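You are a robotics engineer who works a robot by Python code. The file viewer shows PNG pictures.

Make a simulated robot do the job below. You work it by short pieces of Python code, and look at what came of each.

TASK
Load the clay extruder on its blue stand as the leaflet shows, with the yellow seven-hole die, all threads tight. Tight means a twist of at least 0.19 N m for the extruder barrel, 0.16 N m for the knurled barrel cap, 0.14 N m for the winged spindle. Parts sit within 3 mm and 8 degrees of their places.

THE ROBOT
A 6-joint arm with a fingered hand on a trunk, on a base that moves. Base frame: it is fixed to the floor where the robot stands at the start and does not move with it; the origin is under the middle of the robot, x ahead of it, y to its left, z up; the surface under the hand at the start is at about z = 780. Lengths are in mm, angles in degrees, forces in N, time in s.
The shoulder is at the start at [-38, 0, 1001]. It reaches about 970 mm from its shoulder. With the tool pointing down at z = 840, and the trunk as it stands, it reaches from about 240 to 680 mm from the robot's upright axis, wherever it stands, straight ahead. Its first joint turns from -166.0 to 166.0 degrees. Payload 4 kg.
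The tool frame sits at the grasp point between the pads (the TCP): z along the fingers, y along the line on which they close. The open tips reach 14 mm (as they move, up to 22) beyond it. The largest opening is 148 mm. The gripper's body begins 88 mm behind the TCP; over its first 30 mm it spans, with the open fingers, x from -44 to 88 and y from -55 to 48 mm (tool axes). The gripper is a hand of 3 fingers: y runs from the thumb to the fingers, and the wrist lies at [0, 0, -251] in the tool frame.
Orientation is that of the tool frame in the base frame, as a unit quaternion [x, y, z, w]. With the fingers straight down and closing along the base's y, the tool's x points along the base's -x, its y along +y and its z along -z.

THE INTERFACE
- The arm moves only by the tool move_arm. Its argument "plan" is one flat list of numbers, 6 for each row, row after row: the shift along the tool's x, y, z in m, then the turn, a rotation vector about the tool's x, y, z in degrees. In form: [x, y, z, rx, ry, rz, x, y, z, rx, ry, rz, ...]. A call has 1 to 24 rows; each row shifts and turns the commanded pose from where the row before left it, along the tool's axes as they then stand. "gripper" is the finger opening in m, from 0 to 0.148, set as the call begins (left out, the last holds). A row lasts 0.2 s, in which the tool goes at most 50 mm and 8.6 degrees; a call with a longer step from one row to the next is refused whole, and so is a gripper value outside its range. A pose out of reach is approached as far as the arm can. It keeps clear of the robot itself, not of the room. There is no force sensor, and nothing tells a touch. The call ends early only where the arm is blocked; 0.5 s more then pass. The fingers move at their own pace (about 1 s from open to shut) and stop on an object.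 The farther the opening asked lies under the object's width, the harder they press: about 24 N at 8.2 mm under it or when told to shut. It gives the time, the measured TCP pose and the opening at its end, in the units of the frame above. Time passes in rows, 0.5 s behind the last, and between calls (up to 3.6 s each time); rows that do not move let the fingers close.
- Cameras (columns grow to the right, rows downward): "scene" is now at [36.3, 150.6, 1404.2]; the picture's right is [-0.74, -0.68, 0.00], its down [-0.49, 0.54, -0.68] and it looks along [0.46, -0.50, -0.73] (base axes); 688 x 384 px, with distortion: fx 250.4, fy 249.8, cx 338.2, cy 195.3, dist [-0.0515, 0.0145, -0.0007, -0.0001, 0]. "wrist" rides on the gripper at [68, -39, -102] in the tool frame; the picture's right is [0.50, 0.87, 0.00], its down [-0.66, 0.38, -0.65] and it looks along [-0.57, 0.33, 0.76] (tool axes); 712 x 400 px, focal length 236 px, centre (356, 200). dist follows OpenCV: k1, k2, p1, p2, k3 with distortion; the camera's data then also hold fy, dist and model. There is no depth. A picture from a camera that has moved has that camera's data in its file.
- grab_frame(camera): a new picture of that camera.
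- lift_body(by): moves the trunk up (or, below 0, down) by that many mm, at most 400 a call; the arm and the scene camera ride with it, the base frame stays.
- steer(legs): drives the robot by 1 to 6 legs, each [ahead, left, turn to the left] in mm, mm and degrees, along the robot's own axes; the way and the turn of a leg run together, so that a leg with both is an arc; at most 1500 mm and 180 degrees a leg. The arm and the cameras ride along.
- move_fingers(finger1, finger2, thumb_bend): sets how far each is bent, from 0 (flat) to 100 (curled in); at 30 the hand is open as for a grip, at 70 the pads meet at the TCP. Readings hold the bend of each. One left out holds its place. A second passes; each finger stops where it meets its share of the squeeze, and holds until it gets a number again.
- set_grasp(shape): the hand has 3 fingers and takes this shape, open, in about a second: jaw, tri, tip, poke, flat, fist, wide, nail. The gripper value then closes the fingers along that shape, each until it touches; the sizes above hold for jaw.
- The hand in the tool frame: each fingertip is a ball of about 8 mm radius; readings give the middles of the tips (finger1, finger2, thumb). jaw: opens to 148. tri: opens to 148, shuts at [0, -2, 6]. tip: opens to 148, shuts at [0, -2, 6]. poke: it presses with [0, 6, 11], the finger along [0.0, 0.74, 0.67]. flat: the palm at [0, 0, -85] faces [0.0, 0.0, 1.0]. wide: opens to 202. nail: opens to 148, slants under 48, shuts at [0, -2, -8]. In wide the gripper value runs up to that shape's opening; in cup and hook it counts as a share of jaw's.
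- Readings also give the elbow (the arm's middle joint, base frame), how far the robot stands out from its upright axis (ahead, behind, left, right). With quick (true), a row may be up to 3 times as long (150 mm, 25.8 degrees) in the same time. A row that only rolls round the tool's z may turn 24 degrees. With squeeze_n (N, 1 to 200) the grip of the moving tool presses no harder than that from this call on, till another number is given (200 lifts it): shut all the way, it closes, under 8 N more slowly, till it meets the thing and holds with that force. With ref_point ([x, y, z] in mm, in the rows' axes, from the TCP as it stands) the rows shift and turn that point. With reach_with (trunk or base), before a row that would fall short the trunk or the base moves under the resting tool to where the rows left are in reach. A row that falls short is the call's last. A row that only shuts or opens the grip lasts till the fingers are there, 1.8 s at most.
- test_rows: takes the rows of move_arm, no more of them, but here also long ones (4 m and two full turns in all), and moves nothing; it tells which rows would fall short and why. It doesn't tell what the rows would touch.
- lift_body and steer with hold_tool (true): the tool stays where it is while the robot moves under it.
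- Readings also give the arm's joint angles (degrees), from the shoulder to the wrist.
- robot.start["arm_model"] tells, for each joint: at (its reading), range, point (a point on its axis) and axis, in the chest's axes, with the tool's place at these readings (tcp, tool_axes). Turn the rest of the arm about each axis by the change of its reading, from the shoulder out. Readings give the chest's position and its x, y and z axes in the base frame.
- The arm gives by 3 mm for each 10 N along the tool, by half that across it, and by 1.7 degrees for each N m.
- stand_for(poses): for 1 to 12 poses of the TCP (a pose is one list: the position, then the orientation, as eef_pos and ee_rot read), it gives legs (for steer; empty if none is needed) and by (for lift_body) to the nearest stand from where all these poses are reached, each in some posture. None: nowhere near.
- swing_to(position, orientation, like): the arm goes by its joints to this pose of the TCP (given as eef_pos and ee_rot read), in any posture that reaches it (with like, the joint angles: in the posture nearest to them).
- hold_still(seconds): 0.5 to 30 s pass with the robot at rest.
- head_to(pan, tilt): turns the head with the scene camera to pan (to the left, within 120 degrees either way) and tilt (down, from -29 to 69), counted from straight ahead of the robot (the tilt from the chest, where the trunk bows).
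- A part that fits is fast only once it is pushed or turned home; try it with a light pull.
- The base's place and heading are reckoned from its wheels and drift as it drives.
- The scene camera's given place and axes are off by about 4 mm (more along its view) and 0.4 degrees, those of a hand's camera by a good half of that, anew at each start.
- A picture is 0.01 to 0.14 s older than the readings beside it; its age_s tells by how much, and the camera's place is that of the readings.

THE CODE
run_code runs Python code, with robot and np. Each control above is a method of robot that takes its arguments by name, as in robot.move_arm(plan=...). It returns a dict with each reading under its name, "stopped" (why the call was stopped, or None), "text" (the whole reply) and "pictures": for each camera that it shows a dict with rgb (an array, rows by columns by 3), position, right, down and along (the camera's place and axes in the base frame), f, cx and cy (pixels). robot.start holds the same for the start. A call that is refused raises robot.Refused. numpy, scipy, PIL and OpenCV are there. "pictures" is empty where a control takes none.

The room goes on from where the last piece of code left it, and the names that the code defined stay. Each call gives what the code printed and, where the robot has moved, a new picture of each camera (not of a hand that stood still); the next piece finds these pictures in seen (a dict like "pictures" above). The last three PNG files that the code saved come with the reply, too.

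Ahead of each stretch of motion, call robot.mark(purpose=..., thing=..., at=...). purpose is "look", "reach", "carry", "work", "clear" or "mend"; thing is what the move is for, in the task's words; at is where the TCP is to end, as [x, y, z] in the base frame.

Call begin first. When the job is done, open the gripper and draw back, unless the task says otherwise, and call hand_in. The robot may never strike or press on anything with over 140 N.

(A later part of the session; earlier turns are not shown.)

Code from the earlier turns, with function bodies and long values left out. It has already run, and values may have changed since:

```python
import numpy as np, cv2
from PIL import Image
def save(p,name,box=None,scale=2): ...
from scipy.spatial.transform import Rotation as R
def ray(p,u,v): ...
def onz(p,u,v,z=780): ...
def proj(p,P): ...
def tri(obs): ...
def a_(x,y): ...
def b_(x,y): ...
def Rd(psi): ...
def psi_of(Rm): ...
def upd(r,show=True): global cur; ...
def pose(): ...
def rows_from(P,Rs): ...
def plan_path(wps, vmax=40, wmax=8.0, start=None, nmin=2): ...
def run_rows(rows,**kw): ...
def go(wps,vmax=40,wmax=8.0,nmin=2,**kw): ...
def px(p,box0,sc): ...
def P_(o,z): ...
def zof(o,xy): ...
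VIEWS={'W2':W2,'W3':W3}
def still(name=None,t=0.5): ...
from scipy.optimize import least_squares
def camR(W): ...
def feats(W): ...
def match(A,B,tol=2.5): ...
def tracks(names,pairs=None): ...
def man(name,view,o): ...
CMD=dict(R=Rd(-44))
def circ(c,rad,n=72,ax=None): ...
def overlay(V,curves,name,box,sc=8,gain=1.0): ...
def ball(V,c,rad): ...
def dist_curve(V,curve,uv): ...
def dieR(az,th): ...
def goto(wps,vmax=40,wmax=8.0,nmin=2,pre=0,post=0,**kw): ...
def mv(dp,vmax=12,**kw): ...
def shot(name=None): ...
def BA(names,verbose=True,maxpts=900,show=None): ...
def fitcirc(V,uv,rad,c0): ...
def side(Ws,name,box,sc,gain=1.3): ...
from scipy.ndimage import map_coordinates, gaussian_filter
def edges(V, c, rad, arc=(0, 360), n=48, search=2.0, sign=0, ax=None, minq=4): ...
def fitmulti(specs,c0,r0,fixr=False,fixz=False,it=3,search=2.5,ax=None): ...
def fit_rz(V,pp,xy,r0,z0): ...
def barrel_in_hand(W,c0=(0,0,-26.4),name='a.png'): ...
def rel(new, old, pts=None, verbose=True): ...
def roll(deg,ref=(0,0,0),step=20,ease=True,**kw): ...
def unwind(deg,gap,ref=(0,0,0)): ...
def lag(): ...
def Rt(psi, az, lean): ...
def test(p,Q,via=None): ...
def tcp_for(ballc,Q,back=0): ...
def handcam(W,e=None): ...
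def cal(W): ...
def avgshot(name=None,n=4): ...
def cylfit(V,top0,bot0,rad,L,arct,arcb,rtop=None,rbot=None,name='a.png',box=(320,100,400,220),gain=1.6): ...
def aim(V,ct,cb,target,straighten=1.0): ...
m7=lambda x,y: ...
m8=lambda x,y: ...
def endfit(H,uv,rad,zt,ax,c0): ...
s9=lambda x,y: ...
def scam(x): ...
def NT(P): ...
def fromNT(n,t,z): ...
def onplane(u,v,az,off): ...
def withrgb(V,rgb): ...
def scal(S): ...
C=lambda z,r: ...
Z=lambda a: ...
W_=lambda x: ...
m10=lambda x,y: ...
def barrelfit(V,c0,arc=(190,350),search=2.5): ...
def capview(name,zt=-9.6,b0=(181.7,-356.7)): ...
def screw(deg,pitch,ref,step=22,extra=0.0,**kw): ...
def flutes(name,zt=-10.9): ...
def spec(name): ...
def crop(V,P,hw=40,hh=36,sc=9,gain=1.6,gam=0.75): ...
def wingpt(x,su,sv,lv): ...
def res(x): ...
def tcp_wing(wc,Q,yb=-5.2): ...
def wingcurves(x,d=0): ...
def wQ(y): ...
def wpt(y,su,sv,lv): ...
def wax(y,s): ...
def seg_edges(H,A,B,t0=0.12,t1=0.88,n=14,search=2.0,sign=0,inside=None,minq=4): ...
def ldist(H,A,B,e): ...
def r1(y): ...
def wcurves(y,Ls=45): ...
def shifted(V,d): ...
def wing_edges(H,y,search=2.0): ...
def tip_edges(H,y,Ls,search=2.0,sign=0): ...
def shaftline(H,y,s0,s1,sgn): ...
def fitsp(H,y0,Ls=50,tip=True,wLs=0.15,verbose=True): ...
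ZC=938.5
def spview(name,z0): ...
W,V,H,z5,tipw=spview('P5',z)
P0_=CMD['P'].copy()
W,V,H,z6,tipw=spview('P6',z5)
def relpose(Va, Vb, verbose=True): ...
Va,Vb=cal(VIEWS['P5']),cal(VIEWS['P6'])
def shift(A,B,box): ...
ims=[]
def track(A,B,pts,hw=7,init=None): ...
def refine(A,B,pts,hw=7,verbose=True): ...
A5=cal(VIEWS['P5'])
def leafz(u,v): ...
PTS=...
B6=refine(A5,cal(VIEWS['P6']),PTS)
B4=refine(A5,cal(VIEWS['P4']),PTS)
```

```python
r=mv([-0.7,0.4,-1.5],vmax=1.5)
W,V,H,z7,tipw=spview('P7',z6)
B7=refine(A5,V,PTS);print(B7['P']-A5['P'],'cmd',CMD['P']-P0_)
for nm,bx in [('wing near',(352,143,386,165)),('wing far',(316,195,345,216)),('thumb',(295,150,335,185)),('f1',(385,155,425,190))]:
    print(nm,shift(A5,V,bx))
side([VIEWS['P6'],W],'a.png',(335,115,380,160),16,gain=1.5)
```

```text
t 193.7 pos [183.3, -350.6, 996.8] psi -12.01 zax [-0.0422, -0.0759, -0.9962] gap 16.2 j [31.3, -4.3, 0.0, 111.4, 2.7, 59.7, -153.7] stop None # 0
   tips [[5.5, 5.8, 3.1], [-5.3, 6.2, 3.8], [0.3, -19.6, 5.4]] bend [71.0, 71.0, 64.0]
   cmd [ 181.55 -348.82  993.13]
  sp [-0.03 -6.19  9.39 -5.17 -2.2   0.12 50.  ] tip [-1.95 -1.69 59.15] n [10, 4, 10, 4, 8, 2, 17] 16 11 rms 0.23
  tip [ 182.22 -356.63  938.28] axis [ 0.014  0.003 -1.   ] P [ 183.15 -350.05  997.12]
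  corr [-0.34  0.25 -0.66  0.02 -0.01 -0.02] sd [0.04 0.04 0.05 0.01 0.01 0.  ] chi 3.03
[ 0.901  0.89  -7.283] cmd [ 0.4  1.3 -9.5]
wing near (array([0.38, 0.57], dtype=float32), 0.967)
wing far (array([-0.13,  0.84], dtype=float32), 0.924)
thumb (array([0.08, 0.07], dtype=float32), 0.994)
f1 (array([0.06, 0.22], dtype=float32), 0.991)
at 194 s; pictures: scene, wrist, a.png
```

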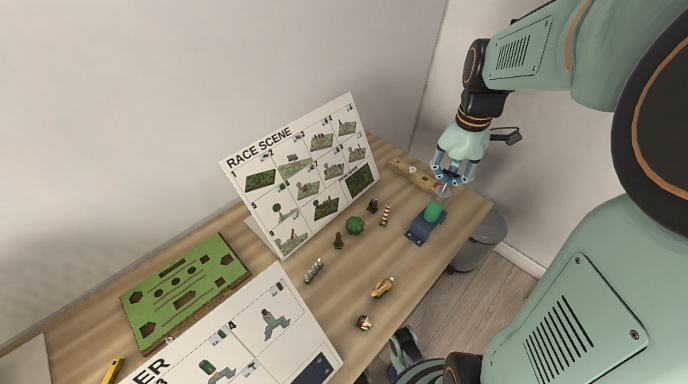

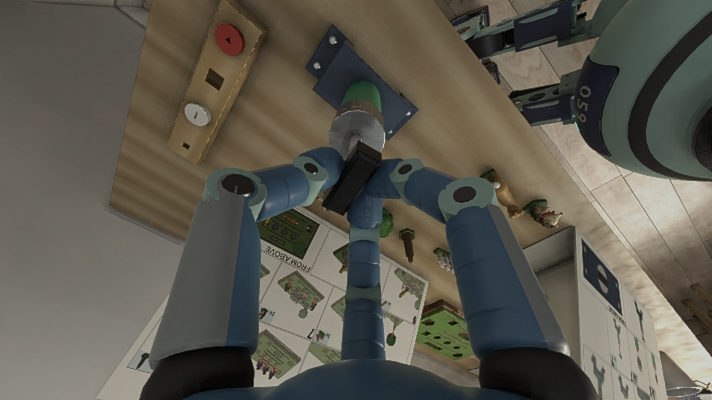

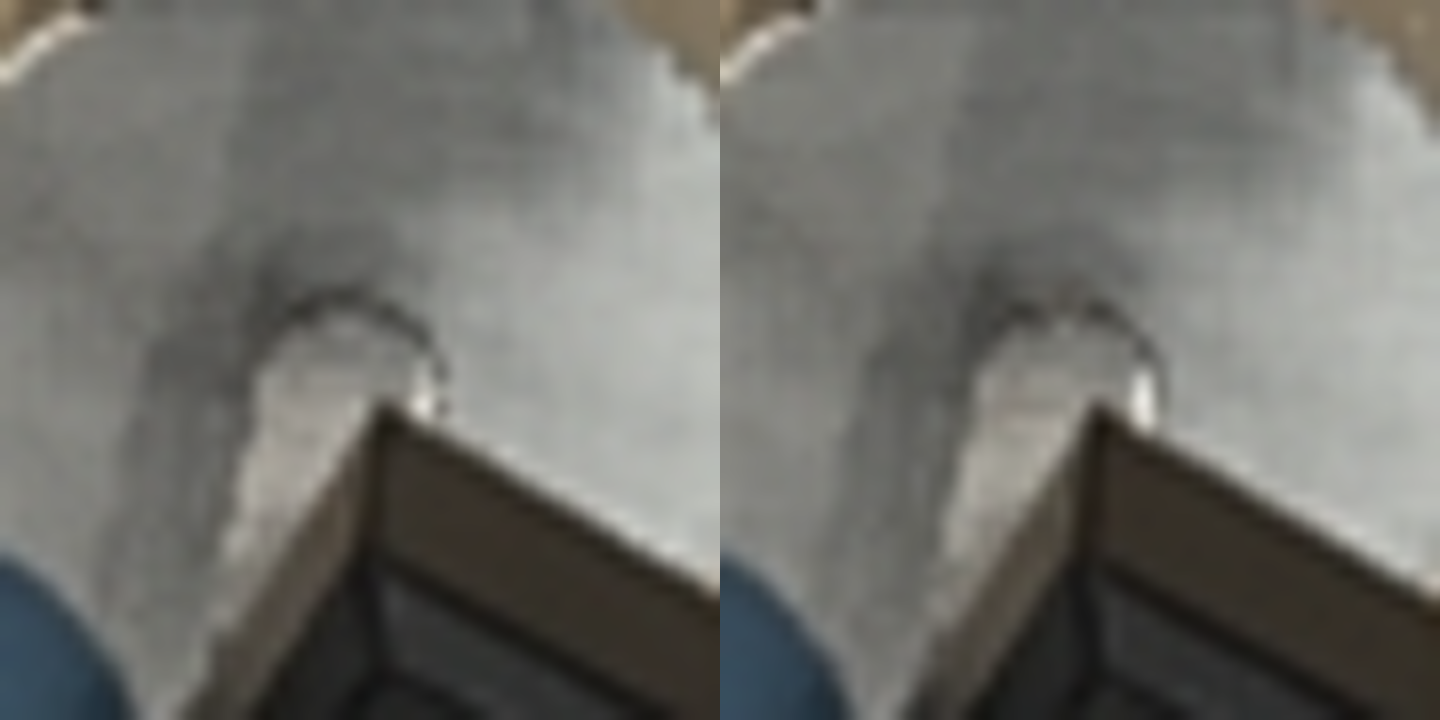

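```python
def screwax(deg,pitch,ref,ax,step=8.4,extra=0.0,**kw):
    n=int(np.ceil(abs(deg)/step))+1;w=np.ones(n);w[0]=w[-1]=0.5
    w=w/w.sum();ax=np.array(ax)/np.linalg.norm(ax);dz=pitch*deg/360+extra
    rows=np.c_[np.outer(w*dz/1000,ax),np.outer(w*deg,ax)]
    kw['ref_point']=[float(v) for v in ref]
    r=run_rows(rows,**kw)
    c=CMD['P']+CMD['R'].apply(np.array(ref)+ax*dz);CMD['R']=CMD['R']*R.from_rotvec(ax*deg,degrees=True);CMD['P']=c-CMD['R'].apply(ref)
    print('   cmd',CMD['P'].round(2),'psi %.2f'%psi_of(CMD['R']));return r
AX=CMD['R'].inv().apply([0,0,-1]);print(AX,wQ(z7).apply([0,0,-1]))
REFS=np.array([-0.1,-6.2,9.5])
print('axis point',CMD['P']+CMD['R'].apply(REFS))
robot.mark(purpose='work',thing='winged spindle',at=[181,-356,990])
r=screwax(120,2.0,REFS,AX,extra=-0.4)
W,V,H,z8,tipw=spview('P8',z7)
a,_=lag()
side([VIEWS['P7'],W],'a.png',(335,115,380,160),16,gain=1.5)
```

```text
[-0.027  0.088  0.996] [-0.038  0.09   0.995]
axis point [ 179.946 -355.646  984.21 ]
t 197.2 pos [185.2, -361.6, 997.9] psi -132.34 zax [-0.047, 0.0819, -0.9955] gap 15.4 j [32.6, 3.1, 0.0, 102.1, 4.9, 70.5, -35.8] stop None # 0
   tips [[7.0, 5.4, 4.0], [-5.2, 5.4, 3.3], [0.3, -19.6, 5.4]] bend [71.0, 71.0, 64.0]
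   cmd [ 185.06 -360.45  992.86] psi -131.93
  sp [-0.1  -6.5  10.07 -5.8  -2.54 -2.99 50.  ] tip [-2.18 -1.39 59.76] n [10, 4, 10, 4, 8, 4, 24] 15 9 rms 0.38
  tip [ 180.71 -358.05  938.03] axis [ 0.001 -0.018 -1.   ] P [ 185.99 -362.23  997.47]
   lag eef -0.41 cam -0.45 z cam 1103.9
at 197 s; pictures: scene, wrist, a.png
```

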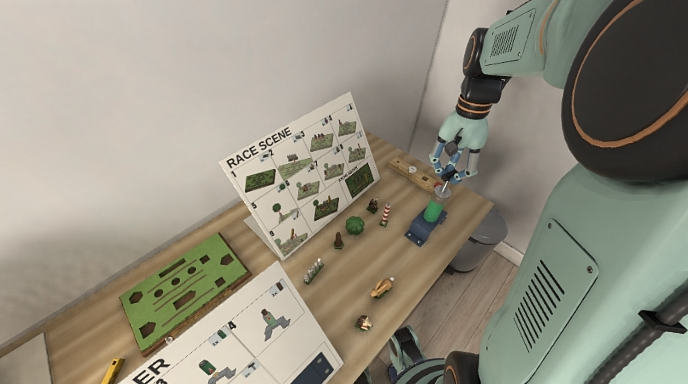

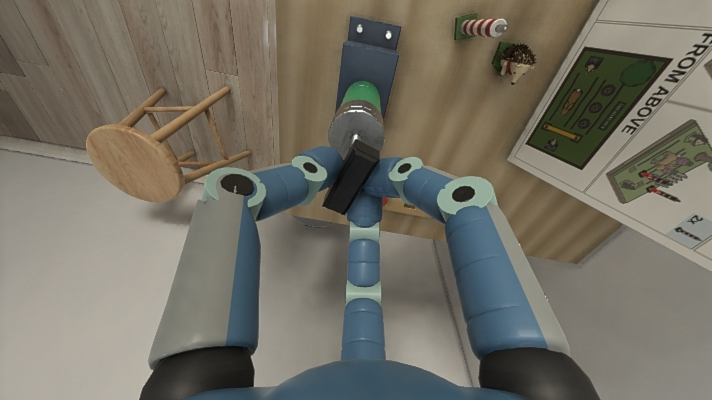

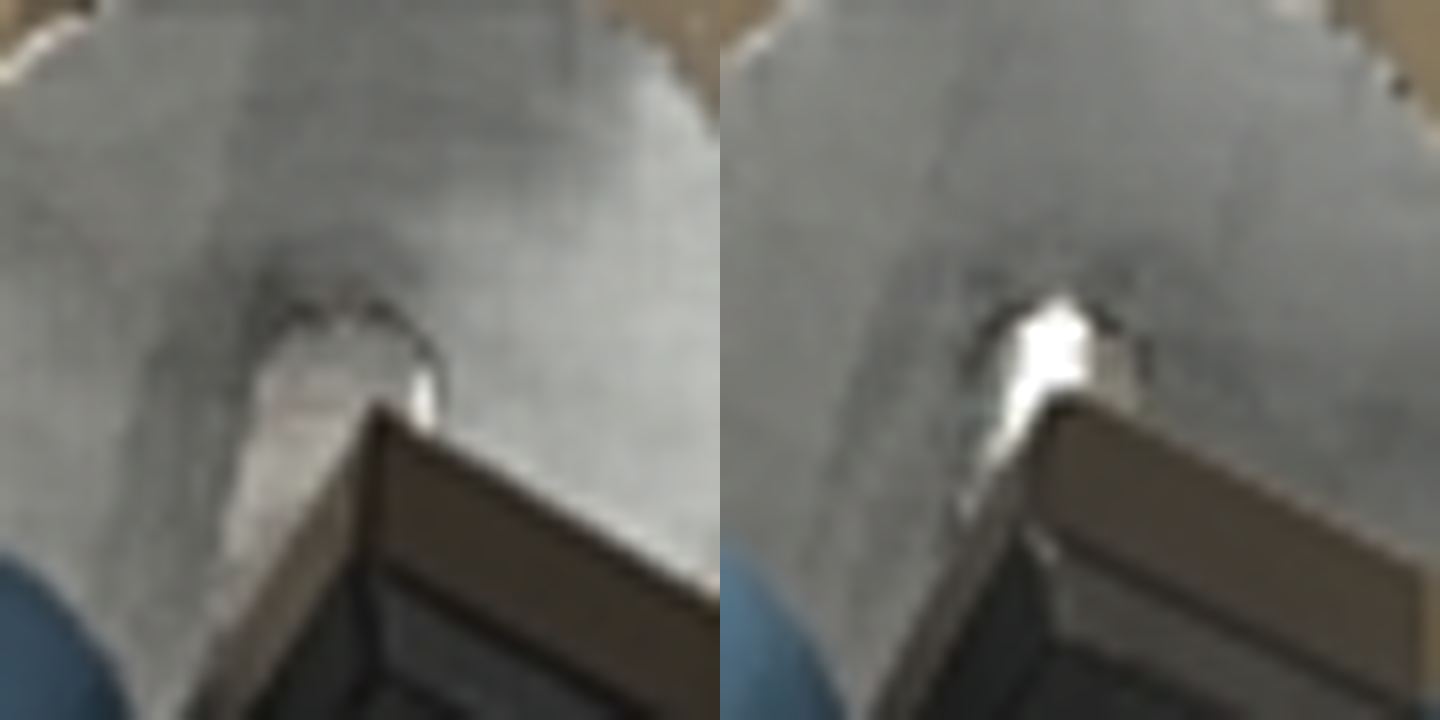

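```python
r=screwax(194,0.0,REFS,AX,extra=0)
W,V,H,z9,tipw=spview('P9',z8)
a,_=lag()
side([VIEWS['P7'],W],'a.png',(310,100,400,225),8,gain=1.6)
```

```text
t 200.1 pos [175.8, -360.8, 995.8] psi 126.99 zax [0.0894, 0.0358, -0.9954] gap 16.0 j [38.7, 0.5, 0.0, 106.6, 13.6, 66.1, 55.2] stop None # 0
   tips [[5.7, 5.7, 2.9], [-4.9, 4.3, 4.1], [0.3, -19.6, 5.4]] bend [71.0, 71.0, 64.0]
t 202.8 pos [177.9, -351.0, 994.8] psi 33.55 zax [0.0267, -0.0817, -0.9963] gap 16.0 j [34.8, -4.9, 0.0, 112.9, 8.1, 58.1, 154.6] stop None # 0
   tips [[5.6, 6.3, 2.7], [-4.3, 5.9, 4.2], [0.3, -19.6, 5.4]] bend [71.0, 71.0, 64.0]
   cmd [ 176.14 -349.75  992.86] psi 34.07
  sp [-0.47 -6.37 10.11 -5.02 -2.95 -2.08 50.  ] tip [-2.96 -1.96 59.85] n [10, 4, 10, 4, 5, 4, 15] 17 12 rms 0.39
  tip [ 182.95 -354.74  935.68] axis [ 0.019  0.02  -1.   ] P [ 177.81 -349.9   995.22]
   lag eef -0.52 cam -0.42 z cam 1101.9
at 203 s; pictures: scene, wrist, a.png
```

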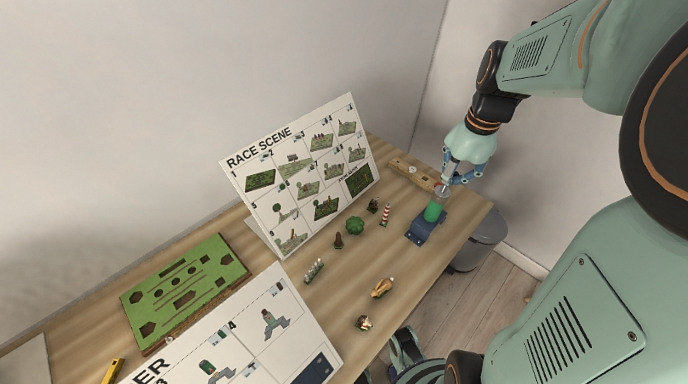

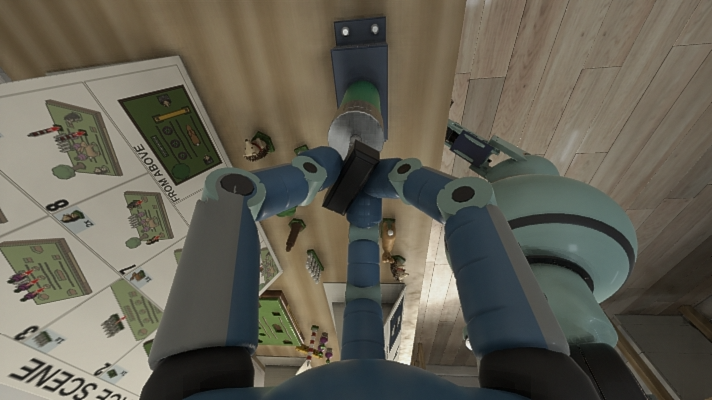

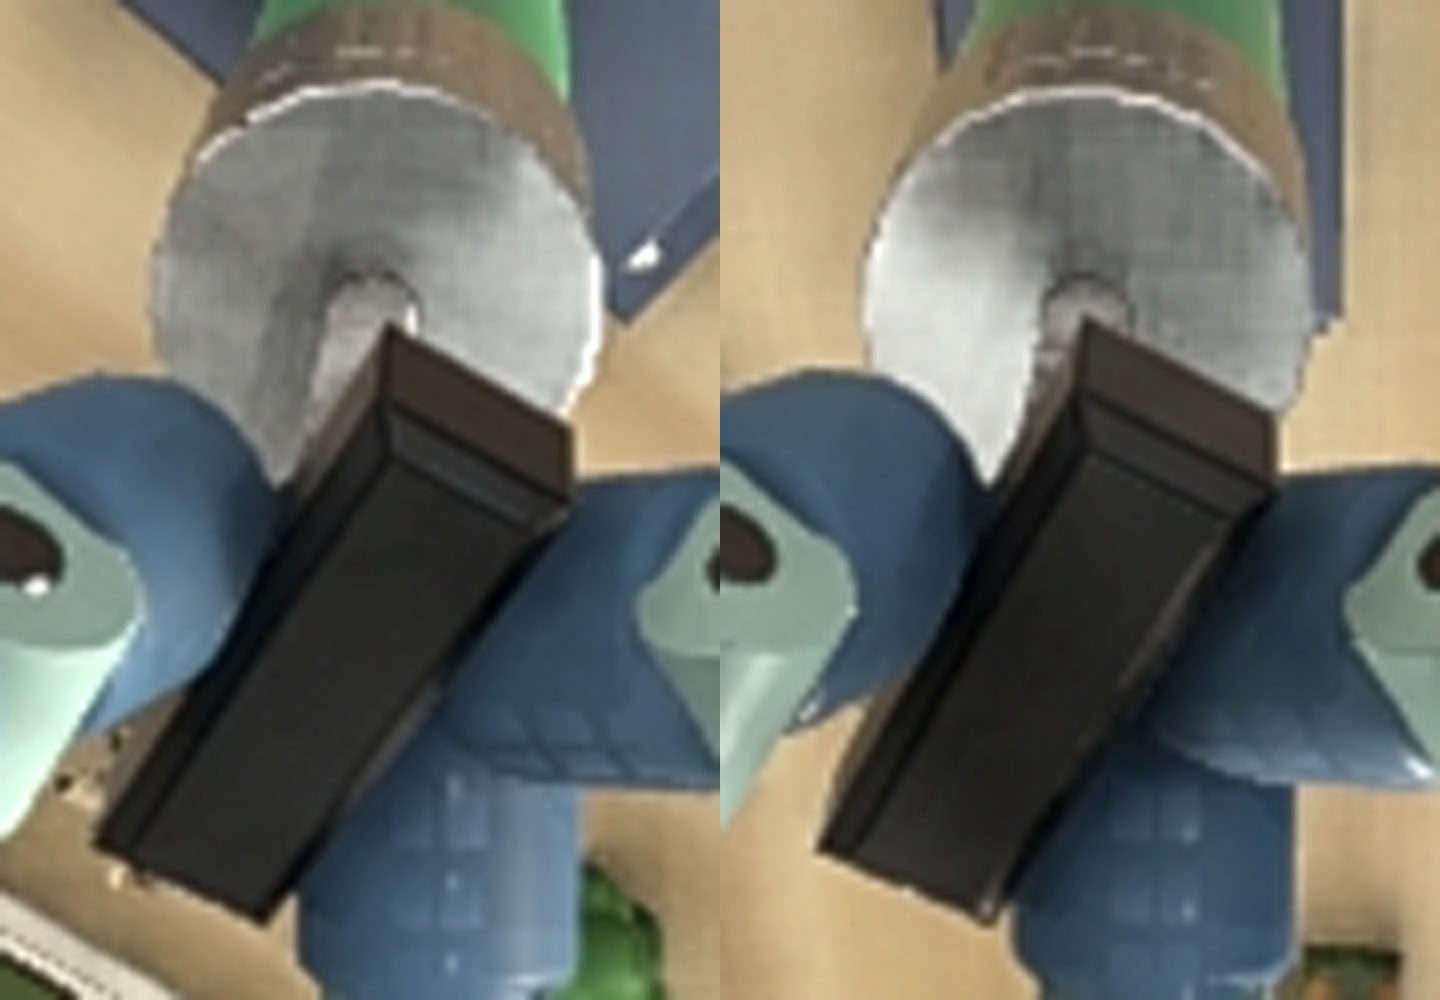

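```python
r=mv([0,0,4.5],vmax=3)
W,V,H,z10,tipw=spview('P10',z9)
print(VIEWS['P9']['position'],W['position'])
for nm,bx in [('cap',(328,102,388,128)),('wing near',(352,143,386,165)),('wing far',(316,195,345,216)),('thumb',(295,150,335,185)),('stand',(325,10,395,70))]:
    print(nm,shift(VIEWS['P9'],W,bx))
side([VIEWS['P9'],W],'a.png',(310,100,400,225),8,gain=1.6)
```

```text
t 203.4 pos [177.1, -350.0, 998.1] psi 33.55 zax [0.0236, -0.0784, -0.9966] gap 15.7 j [34.8, -5.0, 0.0, 112.7, 8.0, 58.6, 154.7] stop None # 0
   tips [[5.8, 5.6, 4.3], [-5.6, 6.9, 4.6], [0.3, -19.6, 5.4]] bend [71.0, 71.0, 64.0]
   cmd [ 176.14 -349.75  997.36]
  sp [-0.54 -6.19 11.29 -5.14 -3.29 -1.89 50.  ] tip [-3.33 -1.67 61.  ] n [10, 4, 10, 4, 4, 4, 20] 16 12 rms 0.29
  tip [ 182.42 -354.76  936.37] axis [ 0.021  0.028 -0.999] P [ 177.23 -350.43  997.12]
[ 140.5 -411.3 1101.9] [ 140.3 -413.6 1102.3]
cap (array([-0.03, -0.68], dtype=float32), 0.944)
wing near (array([ 0.19, -0.62], dtype=float32), 0.988)
wing far (array([ 0.39, -1.21], dtype=float32), 0.99)
thumb (array([ 0.04, -0.05], dtype=float32), 0.996)
stand (array([-0.33, -0.69], dtype=float32), 0.973)
at 203 s; pictures: scene, wrist, a.png
```

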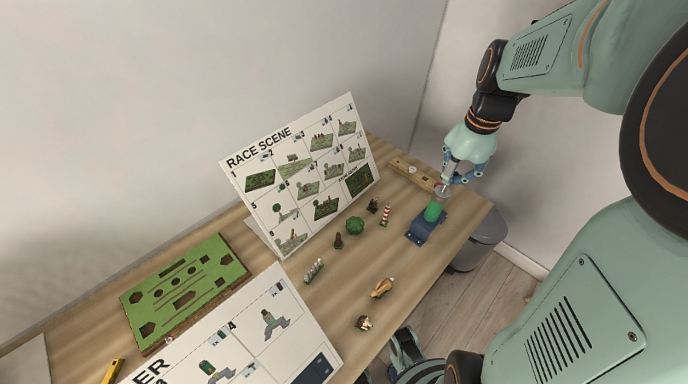

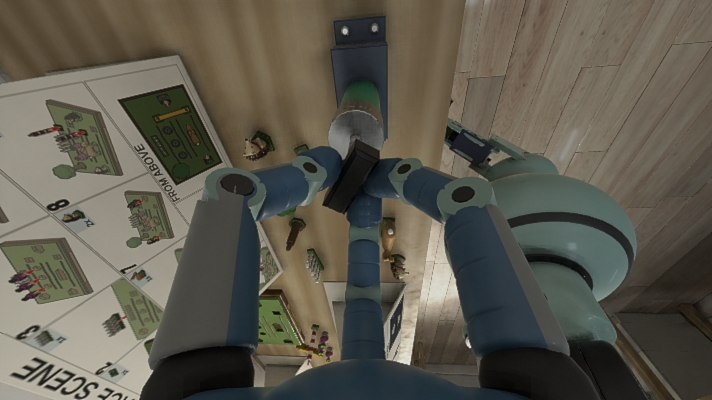

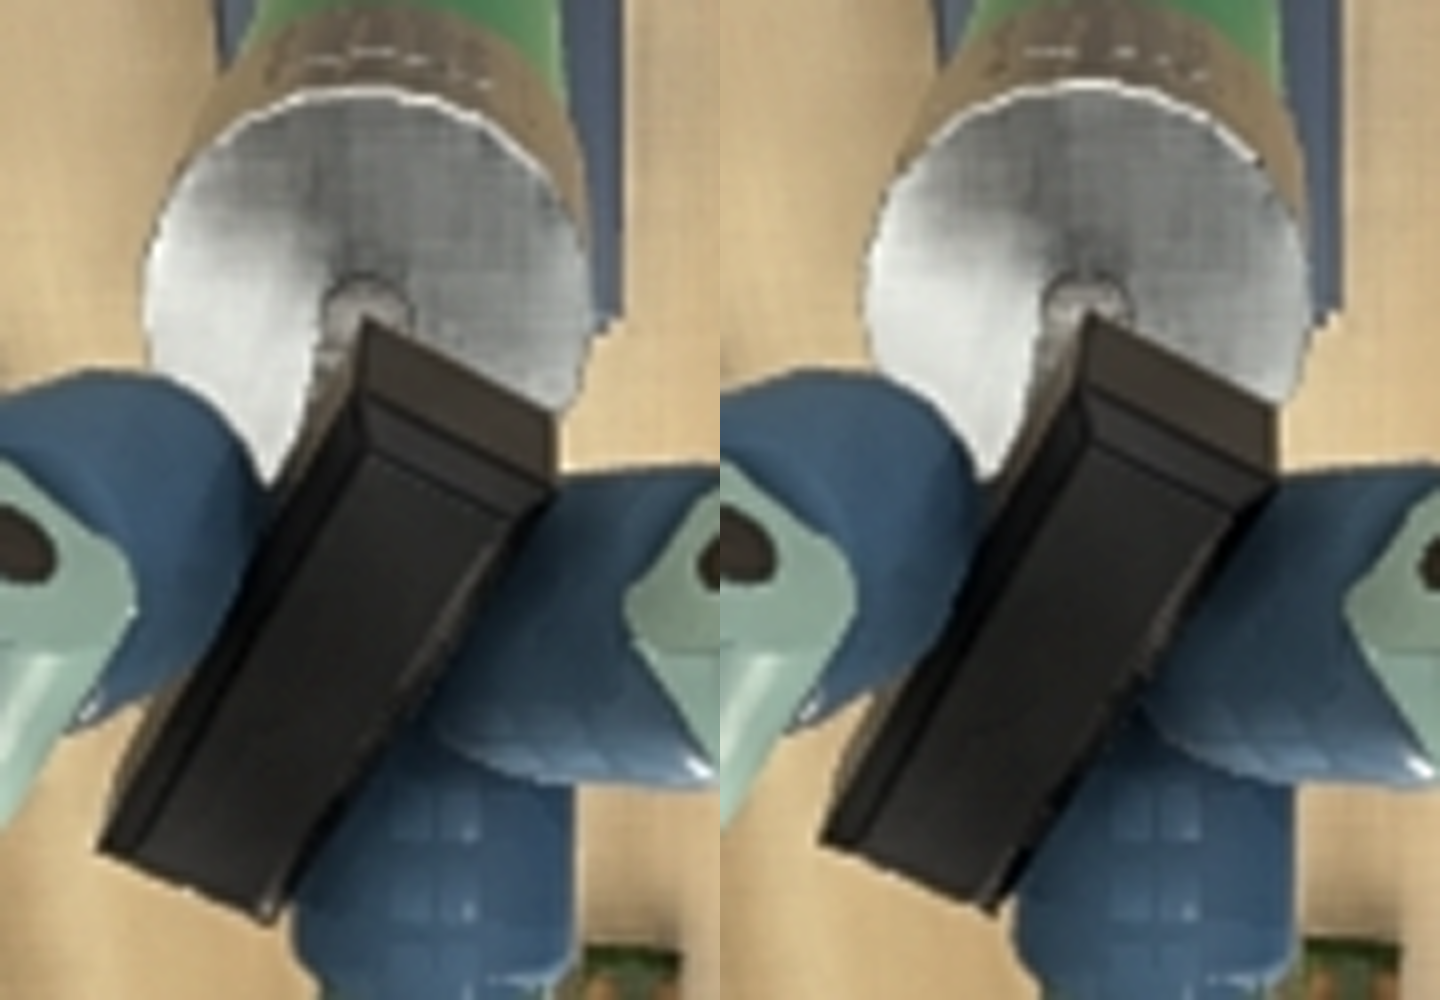

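```python
wb=V['P']+V['Q'].apply(z10[:3]);print('wing bottom',wb)
AXIS=np.array([181.2,-356.3]);REFW=np.array([0,-5.0,0])
Qv=Rd(33.6)
p=np.r_[AXIS,985.0]-Qv.apply([0,-5.0,11.0])
CMD['P']=np.array([177.0,-350.2,998.0])   # where the hand comes to rest once the pull is off
rows=np.vstack([np.zeros((2,6)),plan_path([(p,Qv)],8,4,start=(CMD['P'],CMD['R']),nmin=2)])
CMD['P'],CMD['R']=p,Qv
n=9;w=np.ones(n);w[0]=w[-1]=0.5;ang=np.cumsum(w/w.sum())*182
Qs_=[Qv]+[Qv*R.from_rotvec([0,0,-a],degrees=True) for a in ang];c=p+Qv.apply(REFW)
Ps=[c-q.apply(REFW) for q in Qs_]
rr=rows_from(np.array(Ps),R.concatenate(Qs_));rr[:,3:5]=0
rows=np.vstack([rows,rr]);print(rows.round(4))
r=run_rows(rows,gripper=0.060)
CMD['P'],CMD['R']=Ps[-1],Qs_[-1]
W=avgshot('P11');V=cal(W);H=handcam(W);print(V['P'],CMD['P'],psi_of(CMD['R']))
z11=fitsp(H,[0,-5,11,0,0,0],tip=False)
overlay(H,wcurves(z11[:6],46),'a.png',(310,105,400,225),sc=8,gain=1.7)
```

```text
wing bottom [ 181.37  -356.165  986.339]
[[  0.      0.      0.      0.      0.      0.   ]
 [  0.      0.      0.      0.      0.      0.   ]
 [ -0.     -0.001   0.001  -2.531  -0.756   0.201]
 [ -0.     -0.001   0.001  -2.531  -0.756   0.201]
 [  0.001  -0.      0.      0.      0.    -11.375]
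 [  0.002  -0.      0.      0.      0.    -22.75 ]
 [  0.002  -0.      0.      0.      0.    -22.75 ]
 [  0.002  -0.      0.      0.      0.    -22.75 ]
 [  0.002  -0.      0.      0.      0.    -22.75 ]
 [  0.002  -0.      0.      0.      0.    -22.75 ]
 [  0.002  -0.      0.      0.      0.    -22.75 ]
 [  0.002  -0.      0.      0.      0.    -22.75 ]
 [  0.001  -0.      0.      0.      0.    -11.375]]
t 207.2 pos [186.7, -361.6, 998.6] psi -144.25 zax [-0.0025, 0.0076, -1.0] gap 60.0 j [33.8, -0.1, 0.0, 106.2, 6.9, 65.1, -25.9] stop None # 0
   tips [[33.8, 19.3, 6.1], [-33.7, 18.8, 5.8], [-0.1, -37.8, 6.0]] bend [54.0, 54.0, 54.0]
[ 186.211 -361.867  998.072] [ 184.111 -360.366  996.   ] -144.4
  sp [-1.24 -6.08 11.46 -0.18 -1.23 -0.2  50.  ] tip [-2.32 -5.92 61.45] n [10, 4, 10, 4, 7, 4, 24] 0 0 rms 0.15
at 207 s; pictures: scene, wrist, a.png
```

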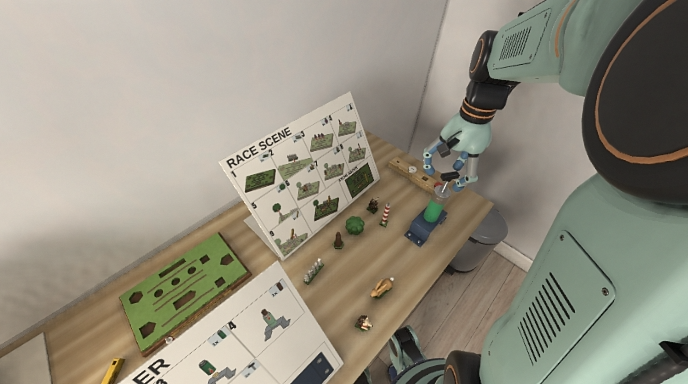

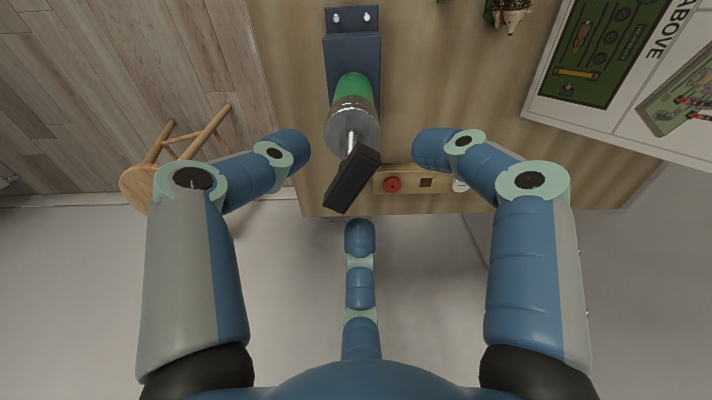

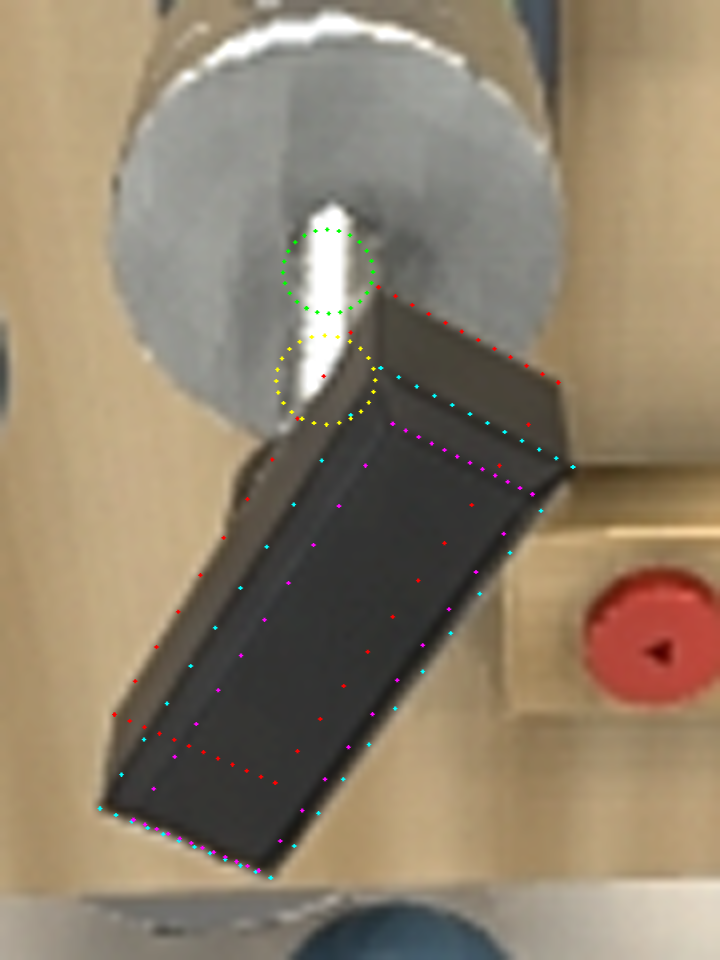

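```python
CMD['P']=V['P'].copy();REFW=np.array([-0.7,-5.8,0])
r=run_rows([[0]*6],gripper=0.017,squeeze_n=16)
W=avgshot('P12');H=handcam(W);z12=fitsp(H,z11[:6],tip=False)
r=screw(182,2.0,REFW,step=20,extra=0.5)
W=avgshot('P13');V=cal(W);H=handcam(W);print(V['P']);z13=fitsp(H,z12[:6],tip=False);a,_=lag()
side([VIEWS['P12'],W],'a.png',(300,100,410,235),7,gain=1.6)
```

```text
t 208.7 pos [185.4, -359.5, 997.5] psi -144.61 zax [-0.0024, 0.0076, -1.0] gap 21.9 j [33.8, -0.1, 0.0, 106.2, 6.9, 65.1, -25.6] stop None # 0
   tips [[7.8, 6.3, 1.7], [-7.1, 6.7, 0.3], [0.1, -17.1, 4.8]] bend [71.0, 71.0, 64.0]
  sp [-1.   -5.17 11.08 -2.29 -1.02 -0.71 50.  ] tip [-1.88 -3.16 61.03] n [10, 4, 10, 4, 8, 4, 24] 0 0 rms 0.23
t 211.4 pos [177.4, -351.1, 996.6] psi 33.46 zax [0.0038, 0.0012, -1.0] gap 22.0 j [34.7, -1.7, 0.0, 108.6, 7.4, 64.1, 155.2] stop None # 0
   tips [[8.7, 6.4, 2.3], [-7.7, 5.5, 2.0], [0.0, -17.7, 4.9]] bend [71.0, 70.0, 63.0]
   cmd [ 178.47 -353.12  996.56] psi 33.60
[ 176.933 -352.03   996.275]
  sp [-0.94 -6.31 11.26 -1.27 -0.5  -1.56 50.  ] tip [-1.36 -5.2  61.25] n [10, 4, 10, 4, 8, 4, 19] 0 0 rms 0.19
   lag eef -0.14 cam -0.08 z cam 1097.5
at 211 s; pictures: scene, wrist, a.png
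```

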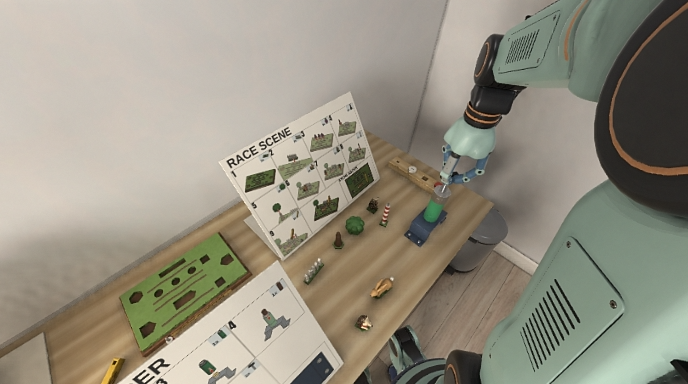

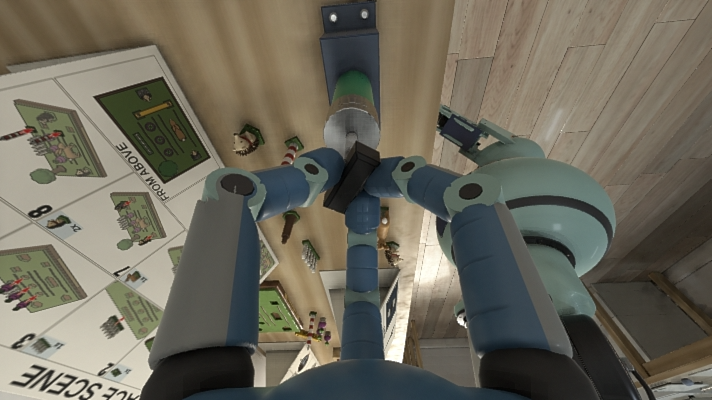

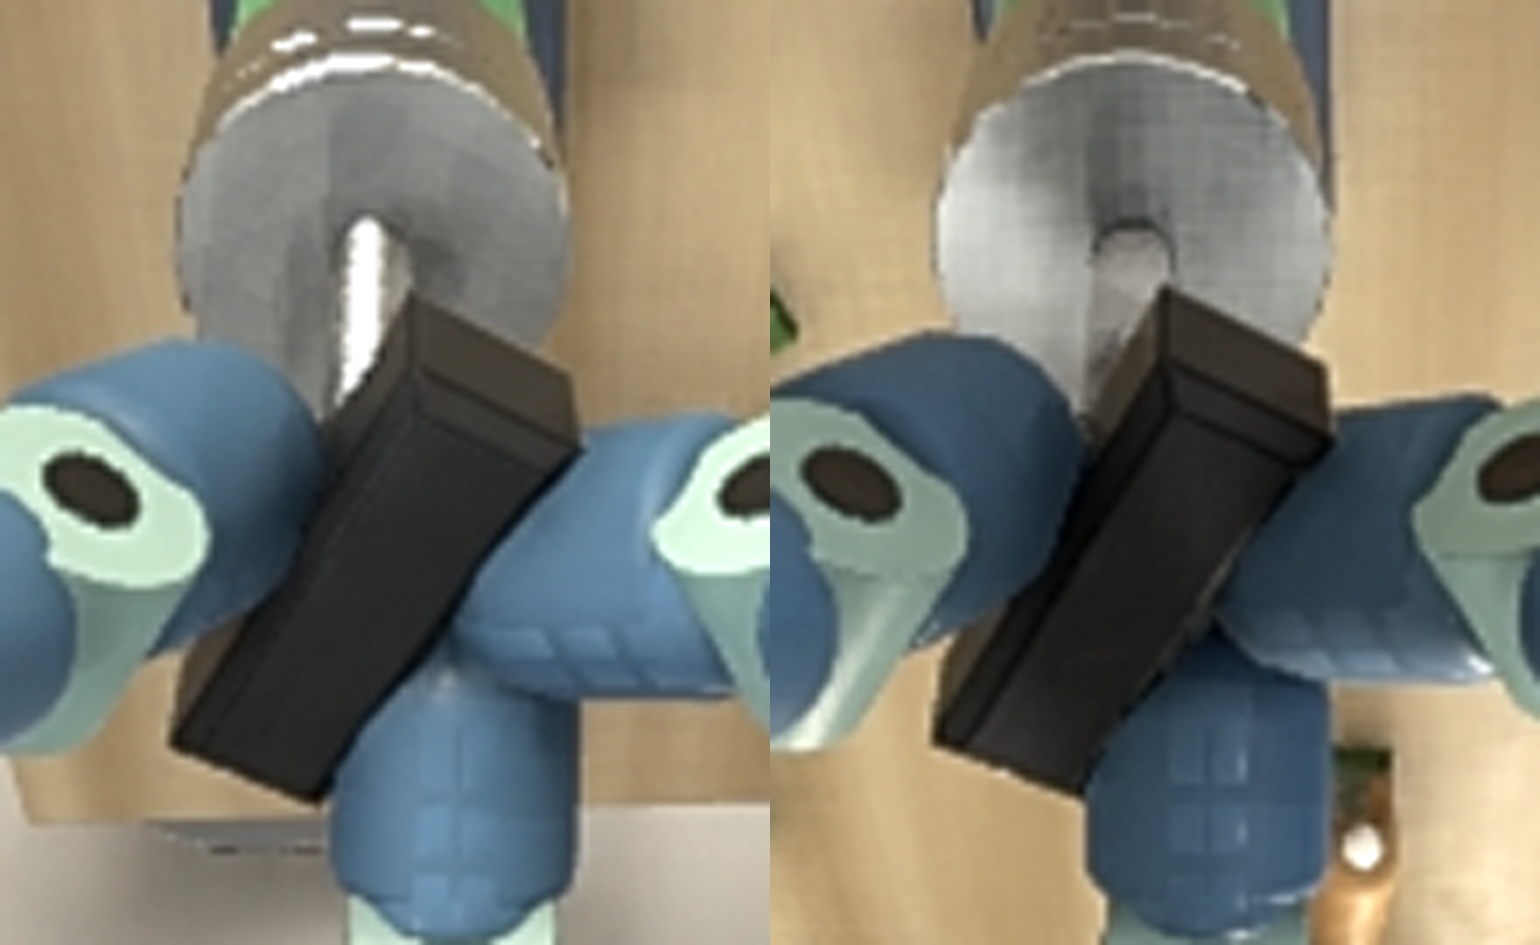

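```python
def unwind2(deg,gap,ref,dz=0.0):
    n=int(np.ceil(abs(deg)/23.5))+1;w=np.ones(n);w[0]=w[-1]=0.5;w/=w.sum()
    rows=np.zeros((n+2,6));rows[2:,5]=-w*deg;rows[2:,2]=w*dz/1000
    r=run_rows(rows,gripper=gap,ref_point=[float(v) for v in ref])
    c=CMD['P']+CMD['R'].apply(np.array(ref)+[0,0,dz]);CMD['R']=CMD['R']*R.from_rotvec([0,0,-deg],degrees=True);CMD['P']=c-CMD['R'].apply(ref)
    return r
def wingview(name,z0):
    W=avgshot(name);V=cal(W);H=handcam(W);z=fitsp(H,z0[:6],tip=False)
    print('   wing bottom',(V['P']+V['Q'].apply(z[:3])).round(2),'azimuth %.1f'%((psi_of(V['Q'])-z[5])%180));return W,V,z
TURNED=496
zc=np.array([-1,-6,9,0,-1,0])
for i in range(2):
    r=unwind2(181,0.060,REFW,dz=2.2 if i==0 else 0)
    W,V,zo=wingview('Q%da'%i,zc)
    if abs(zo[5])>6 or np.linalg.norm(zo[:3]-[-0.7,-5.8,9])>3: print('off');break
    r=run_rows([[0]*6],gripper=0.019,squeeze_n=14)
    r=screw(181,2.0,REFW,step=20);TURNED+=180
    W,V,zc2=wingview('Q%db'%i,zo);a,_=lag()
    if abs(zc2[5])>5: print('drag');break
side([VIEWS['Q0b'],W],'a.png',(300,100,410,235),7,gain=1.6)
```

```text
Traceback (most recent call last):
  File "code150", line 13, in <module>
    r=unwind2(181,0.060,REFW,dz=2.2 if i==0 else 0)
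  File "code150", line 4, in unwind2
    r=run_rows(rows,gripper=gap,ref_point=[float(v) for v in ref])
  File "code9", line 45, in run_rows
    r=upd(robot.move_arm(plan=[float(x) for x in ch.ravel()],**kw))
          ~~~~~~~~~~~~~~^^^^^^^^^^^^^^^^^^^^^^^^^^^^^^^^^^^^^^^^^^
Refused: row 4 steps farther than a row can; nothing moved
at 211 s; pictures: scene, wrist
```

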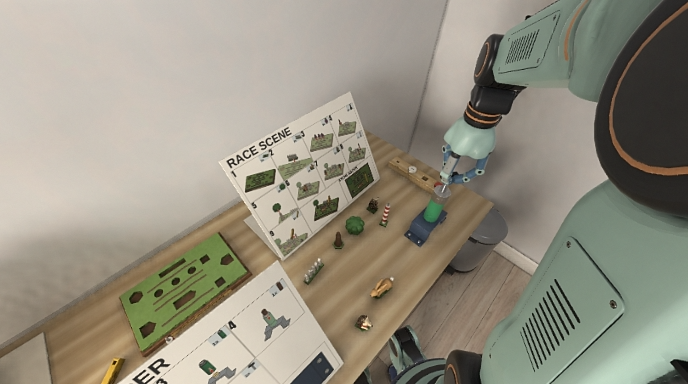

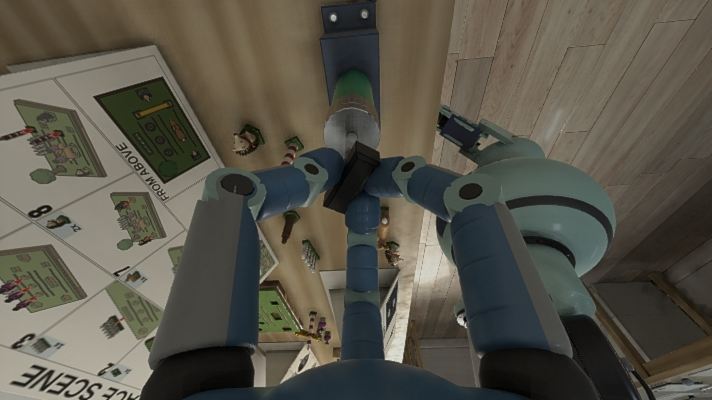

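```python
def unwind2(deg,gap,ref,dz=0.0):
    n=int(np.ceil(abs(deg)/20.2))+1;w=np.ones(n);w[0]=w[-1]=0.5;w/=w.sum()
    rows=np.zeros((n+2,6));rows[2:,5]=-w*deg;rows[2:,2]=w*dz/1000
    r=run_rows(rows,gripper=gap,ref_point=[float(v) for v in ref])
    c=CMD['P']+CMD['R'].apply(np.array(ref)+[0,0,dz]);CMD['R']=CMD['R']*R.from_rotvec([0,0,-deg],degrees=True);CMD['P']=c-CMD['R'].apply(ref)
    return r
for i in range(2):
    r=unwind2(181,0.060,REFW,dz=2.2 if i==0 else 0)
    W,V,zo=wingview('Q%da'%i,zc)
    if abs(zo[5])>6 or np.linalg.norm(zo[:3]-[-0.7,-5.8,9])>3: print('off');break
    r=run_rows([[0]*6],gripper=0.019,squeeze_n=14)
    r=screw(181,2.0,REFW,step=20.2);TURNED+=180
    W,V,zc2=wingview('Q%db'%i,zo);a,_=lag()
    if abs(zc2[5])>5: print('drag');break
side([VIEWS['Q0a'],W],'a.png',(300,100,410,235),7,gain=1.6)
```

```text
Traceback (most recent call last):
  File "code151", line 8, in <module>
    r=unwind2(181,0.060,REFW,dz=2.2 if i==0 else 0)
  File "code151", line 4, in unwind2
    r=run_rows(rows,gripper=gap,ref_point=[float(v) for v in ref])
  File "code9", line 45, in run_rows
    r=upd(robot.move_arm(plan=[float(x) for x in ch.ravel()],**kw))
          ~~~~~~~~~~~~~~^^^^^^^^^^^^^^^^^^^^^^^^^^^^^^^^^^^^^^^^^^
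Refused: row 4 steps farther than a row can; nothing moved
at 211 s; pictures: scene, wrist
```

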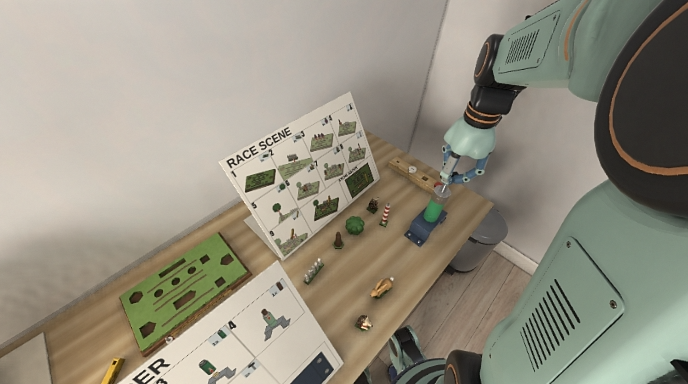

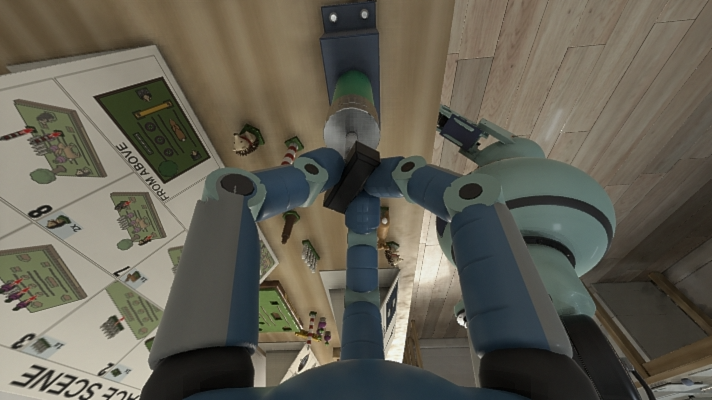

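```python
def unwind2(deg,gap,ref,dz=0.0):
    n=int(np.ceil(abs(deg)/18.3))+1;w=np.ones(n);w[0]=w[-1]=0.5;w/=w.sum()
    rows=np.zeros((n+2,6));rows[2:,5]=-w*deg;rows[2:,2]=w*dz/1000
    r=run_rows(rows,gripper=gap,ref_point=[float(v) for v in ref])
    c=CMD['P']+CMD['R'].apply(np.array(ref)+[0,0,dz]);CMD['R']=CMD['R']*R.from_rotvec([0,0,-deg],degrees=True);CMD['P']=c-CMD['R'].apply(ref)
    return r
for i in range(2):
    r=unwind2(181,0.060,REFW,dz=2.2 if i==0 else 0)
    W,V,zo=wingview('Q%da'%i,zc)
    if abs(zo[5])>6 or np.linalg.norm(zo[:3]-[-0.7,-5.8,9])>3: print('off');break
    r=run_rows([[0]*6],gripper=0.019,squeeze_n=14)
    r=screw(181,2.0,REFW,step=18.3);TURNED+=180
    W,V,zc2=wingview('Q%db'%i,zo);a,_=lag()
    if abs(zc2[5])>5: print('drag');break
side([VIEWS['Q0a'],W],'a.png',(300,100,410,235),7,gain=1.6)
```

```text
t 215.3 pos [183.7, -362.1, 996.0] psi -145.45 zax [0.002, 0.0069, -1.0] gap 60.0 j [34.0, 0.1, 0.0, 106.6, 7.2, 64.4, -25.1] stop None # 0
   tips [[33.6, 18.3, 5.6], [-33.3, 19.1, 6.3], [0.0, -38.6, 5.9]] bend [54.0, 54.0, 54.0]
  sp [ 0.11 -6.23  9.21 -0.32 -1.08 -0.08 50.  ] tip [-0.83 -5.94 59.2 ] n [10, 4, 10, 4, 7, 4, 24] 0 0 rms 0.12
   wing bottom [ 180.51 -357.04  985.85] azimuth 34.7
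t 216.8 pos [183.6, -361.7, 995.8] psi -145.45 zax [0.0014, 0.0088, -1.0] gap 22.5 j [34.0, 0.1, 0.0, 106.6, 7.1, 64.4, -24.9] stop None # 0
   tips [[6.5, 6.4, 1.5], [-6.9, 7.5, 0.7], [-0.4, -17.8, 5.5]] bend [71.0, 71.0, 64.0]
t 219.5 pos [178.2, -351.1, 993.8] psi 32.99 zax [0.0002, 0.0063, -1.0] gap 22.7 j [34.6, -1.4, 0.0, 108.7, 7.3, 63.9, 155.6] stop None # 0
   tips [[9.2, 6.4, 2.2], [-9.5, 7.7, 2.9], [-0.4, -17.8, 5.5]] bend [70.0, 70.0, 63.0]
   cmd [ 178.47 -353.12  993.36] psi 33.60
  sp [ 0.47 -6.55  8.02 -0.41  1.33 -2.23 50.  ] tip [ 1.64 -6.22 58.  ] n [10, 4, 10, 4, 8, 4, 17] 0 0 rms 0.16
   wing bottom [ 180.68 -357.13  985.66] azimuth 35.3
   lag eef -0.61 cam -0.35 z cam 1094.9
t 223.3 pos [184.8, -361.6, 993.1] psi -145.34 zax [-0.0062, 0.0064, -1.0] gap 61.5 j [33.6, 0.1, 0.0, 106.6, 6.7, 64.3, -24.5] stop None # 0
   tips [[32.4, 19.3, 7.0], [-33.5, 18.7, 6.3], [-0.3, -37.9, 4.9]] bend [54.0, 54.0, 53.0]
  sp [-0.93 -6.68  9.5  -0.03 -0.66 -0.41 50.  ] tip [-1.51 -6.65 59.49] n [10, 4, 10, 4, 7, 4, 24] 0 0 rms 0.13
   wing bottom [ 180.19 -356.69  983.81] azimuth 35.0
t 225.0 pos [184.5, -361.3, 992.8] psi -145.70 zax [-0.0037, 0.0051, -1.0] gap 21.9 j [33.6, 0.1, 0.0, 106.7, 6.7, 64.3, -24.2] stop None # 0
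   tips [[7.6, 6.8, 1.5], [-7.8, 7.1, 2.1], [0.2, -18.0, 4.8]] bend [71.0, 71.0, 64.0]
t 227.7 pos [176.3, -352.2, 991.8] psi 33.25 zax [0.0008, 0.0044, -1.0] gap 22.3 j [34.6, -1.4, 0.0, 109.0, 7.1, 63.4, 155.6] stop None # 0
   tips [[10.8, 5.8, 3.3], [-10.7, 6.9, 3.0], [0.0, -18.9, 5.4]] bend [69.0, 68.0, 63.0]
   cmd [ 178.47 -353.12  992.35] psi 33.60
  sp [-1.23 -6.19  9.05  0.57 -1.04 -2.84 50.  ] tip [-2.14 -6.66 59.04] n [10, 4, 10, 4, 8, 4, 16] 0 0 rms 0.14
   wing bottom [ 181.14 -356.25  982.71] azimuth 36.0
   lag eef -0.35 cam -0.48 z cam 1093.3
at 228 s; pictures: scene, wrist, a.png
```

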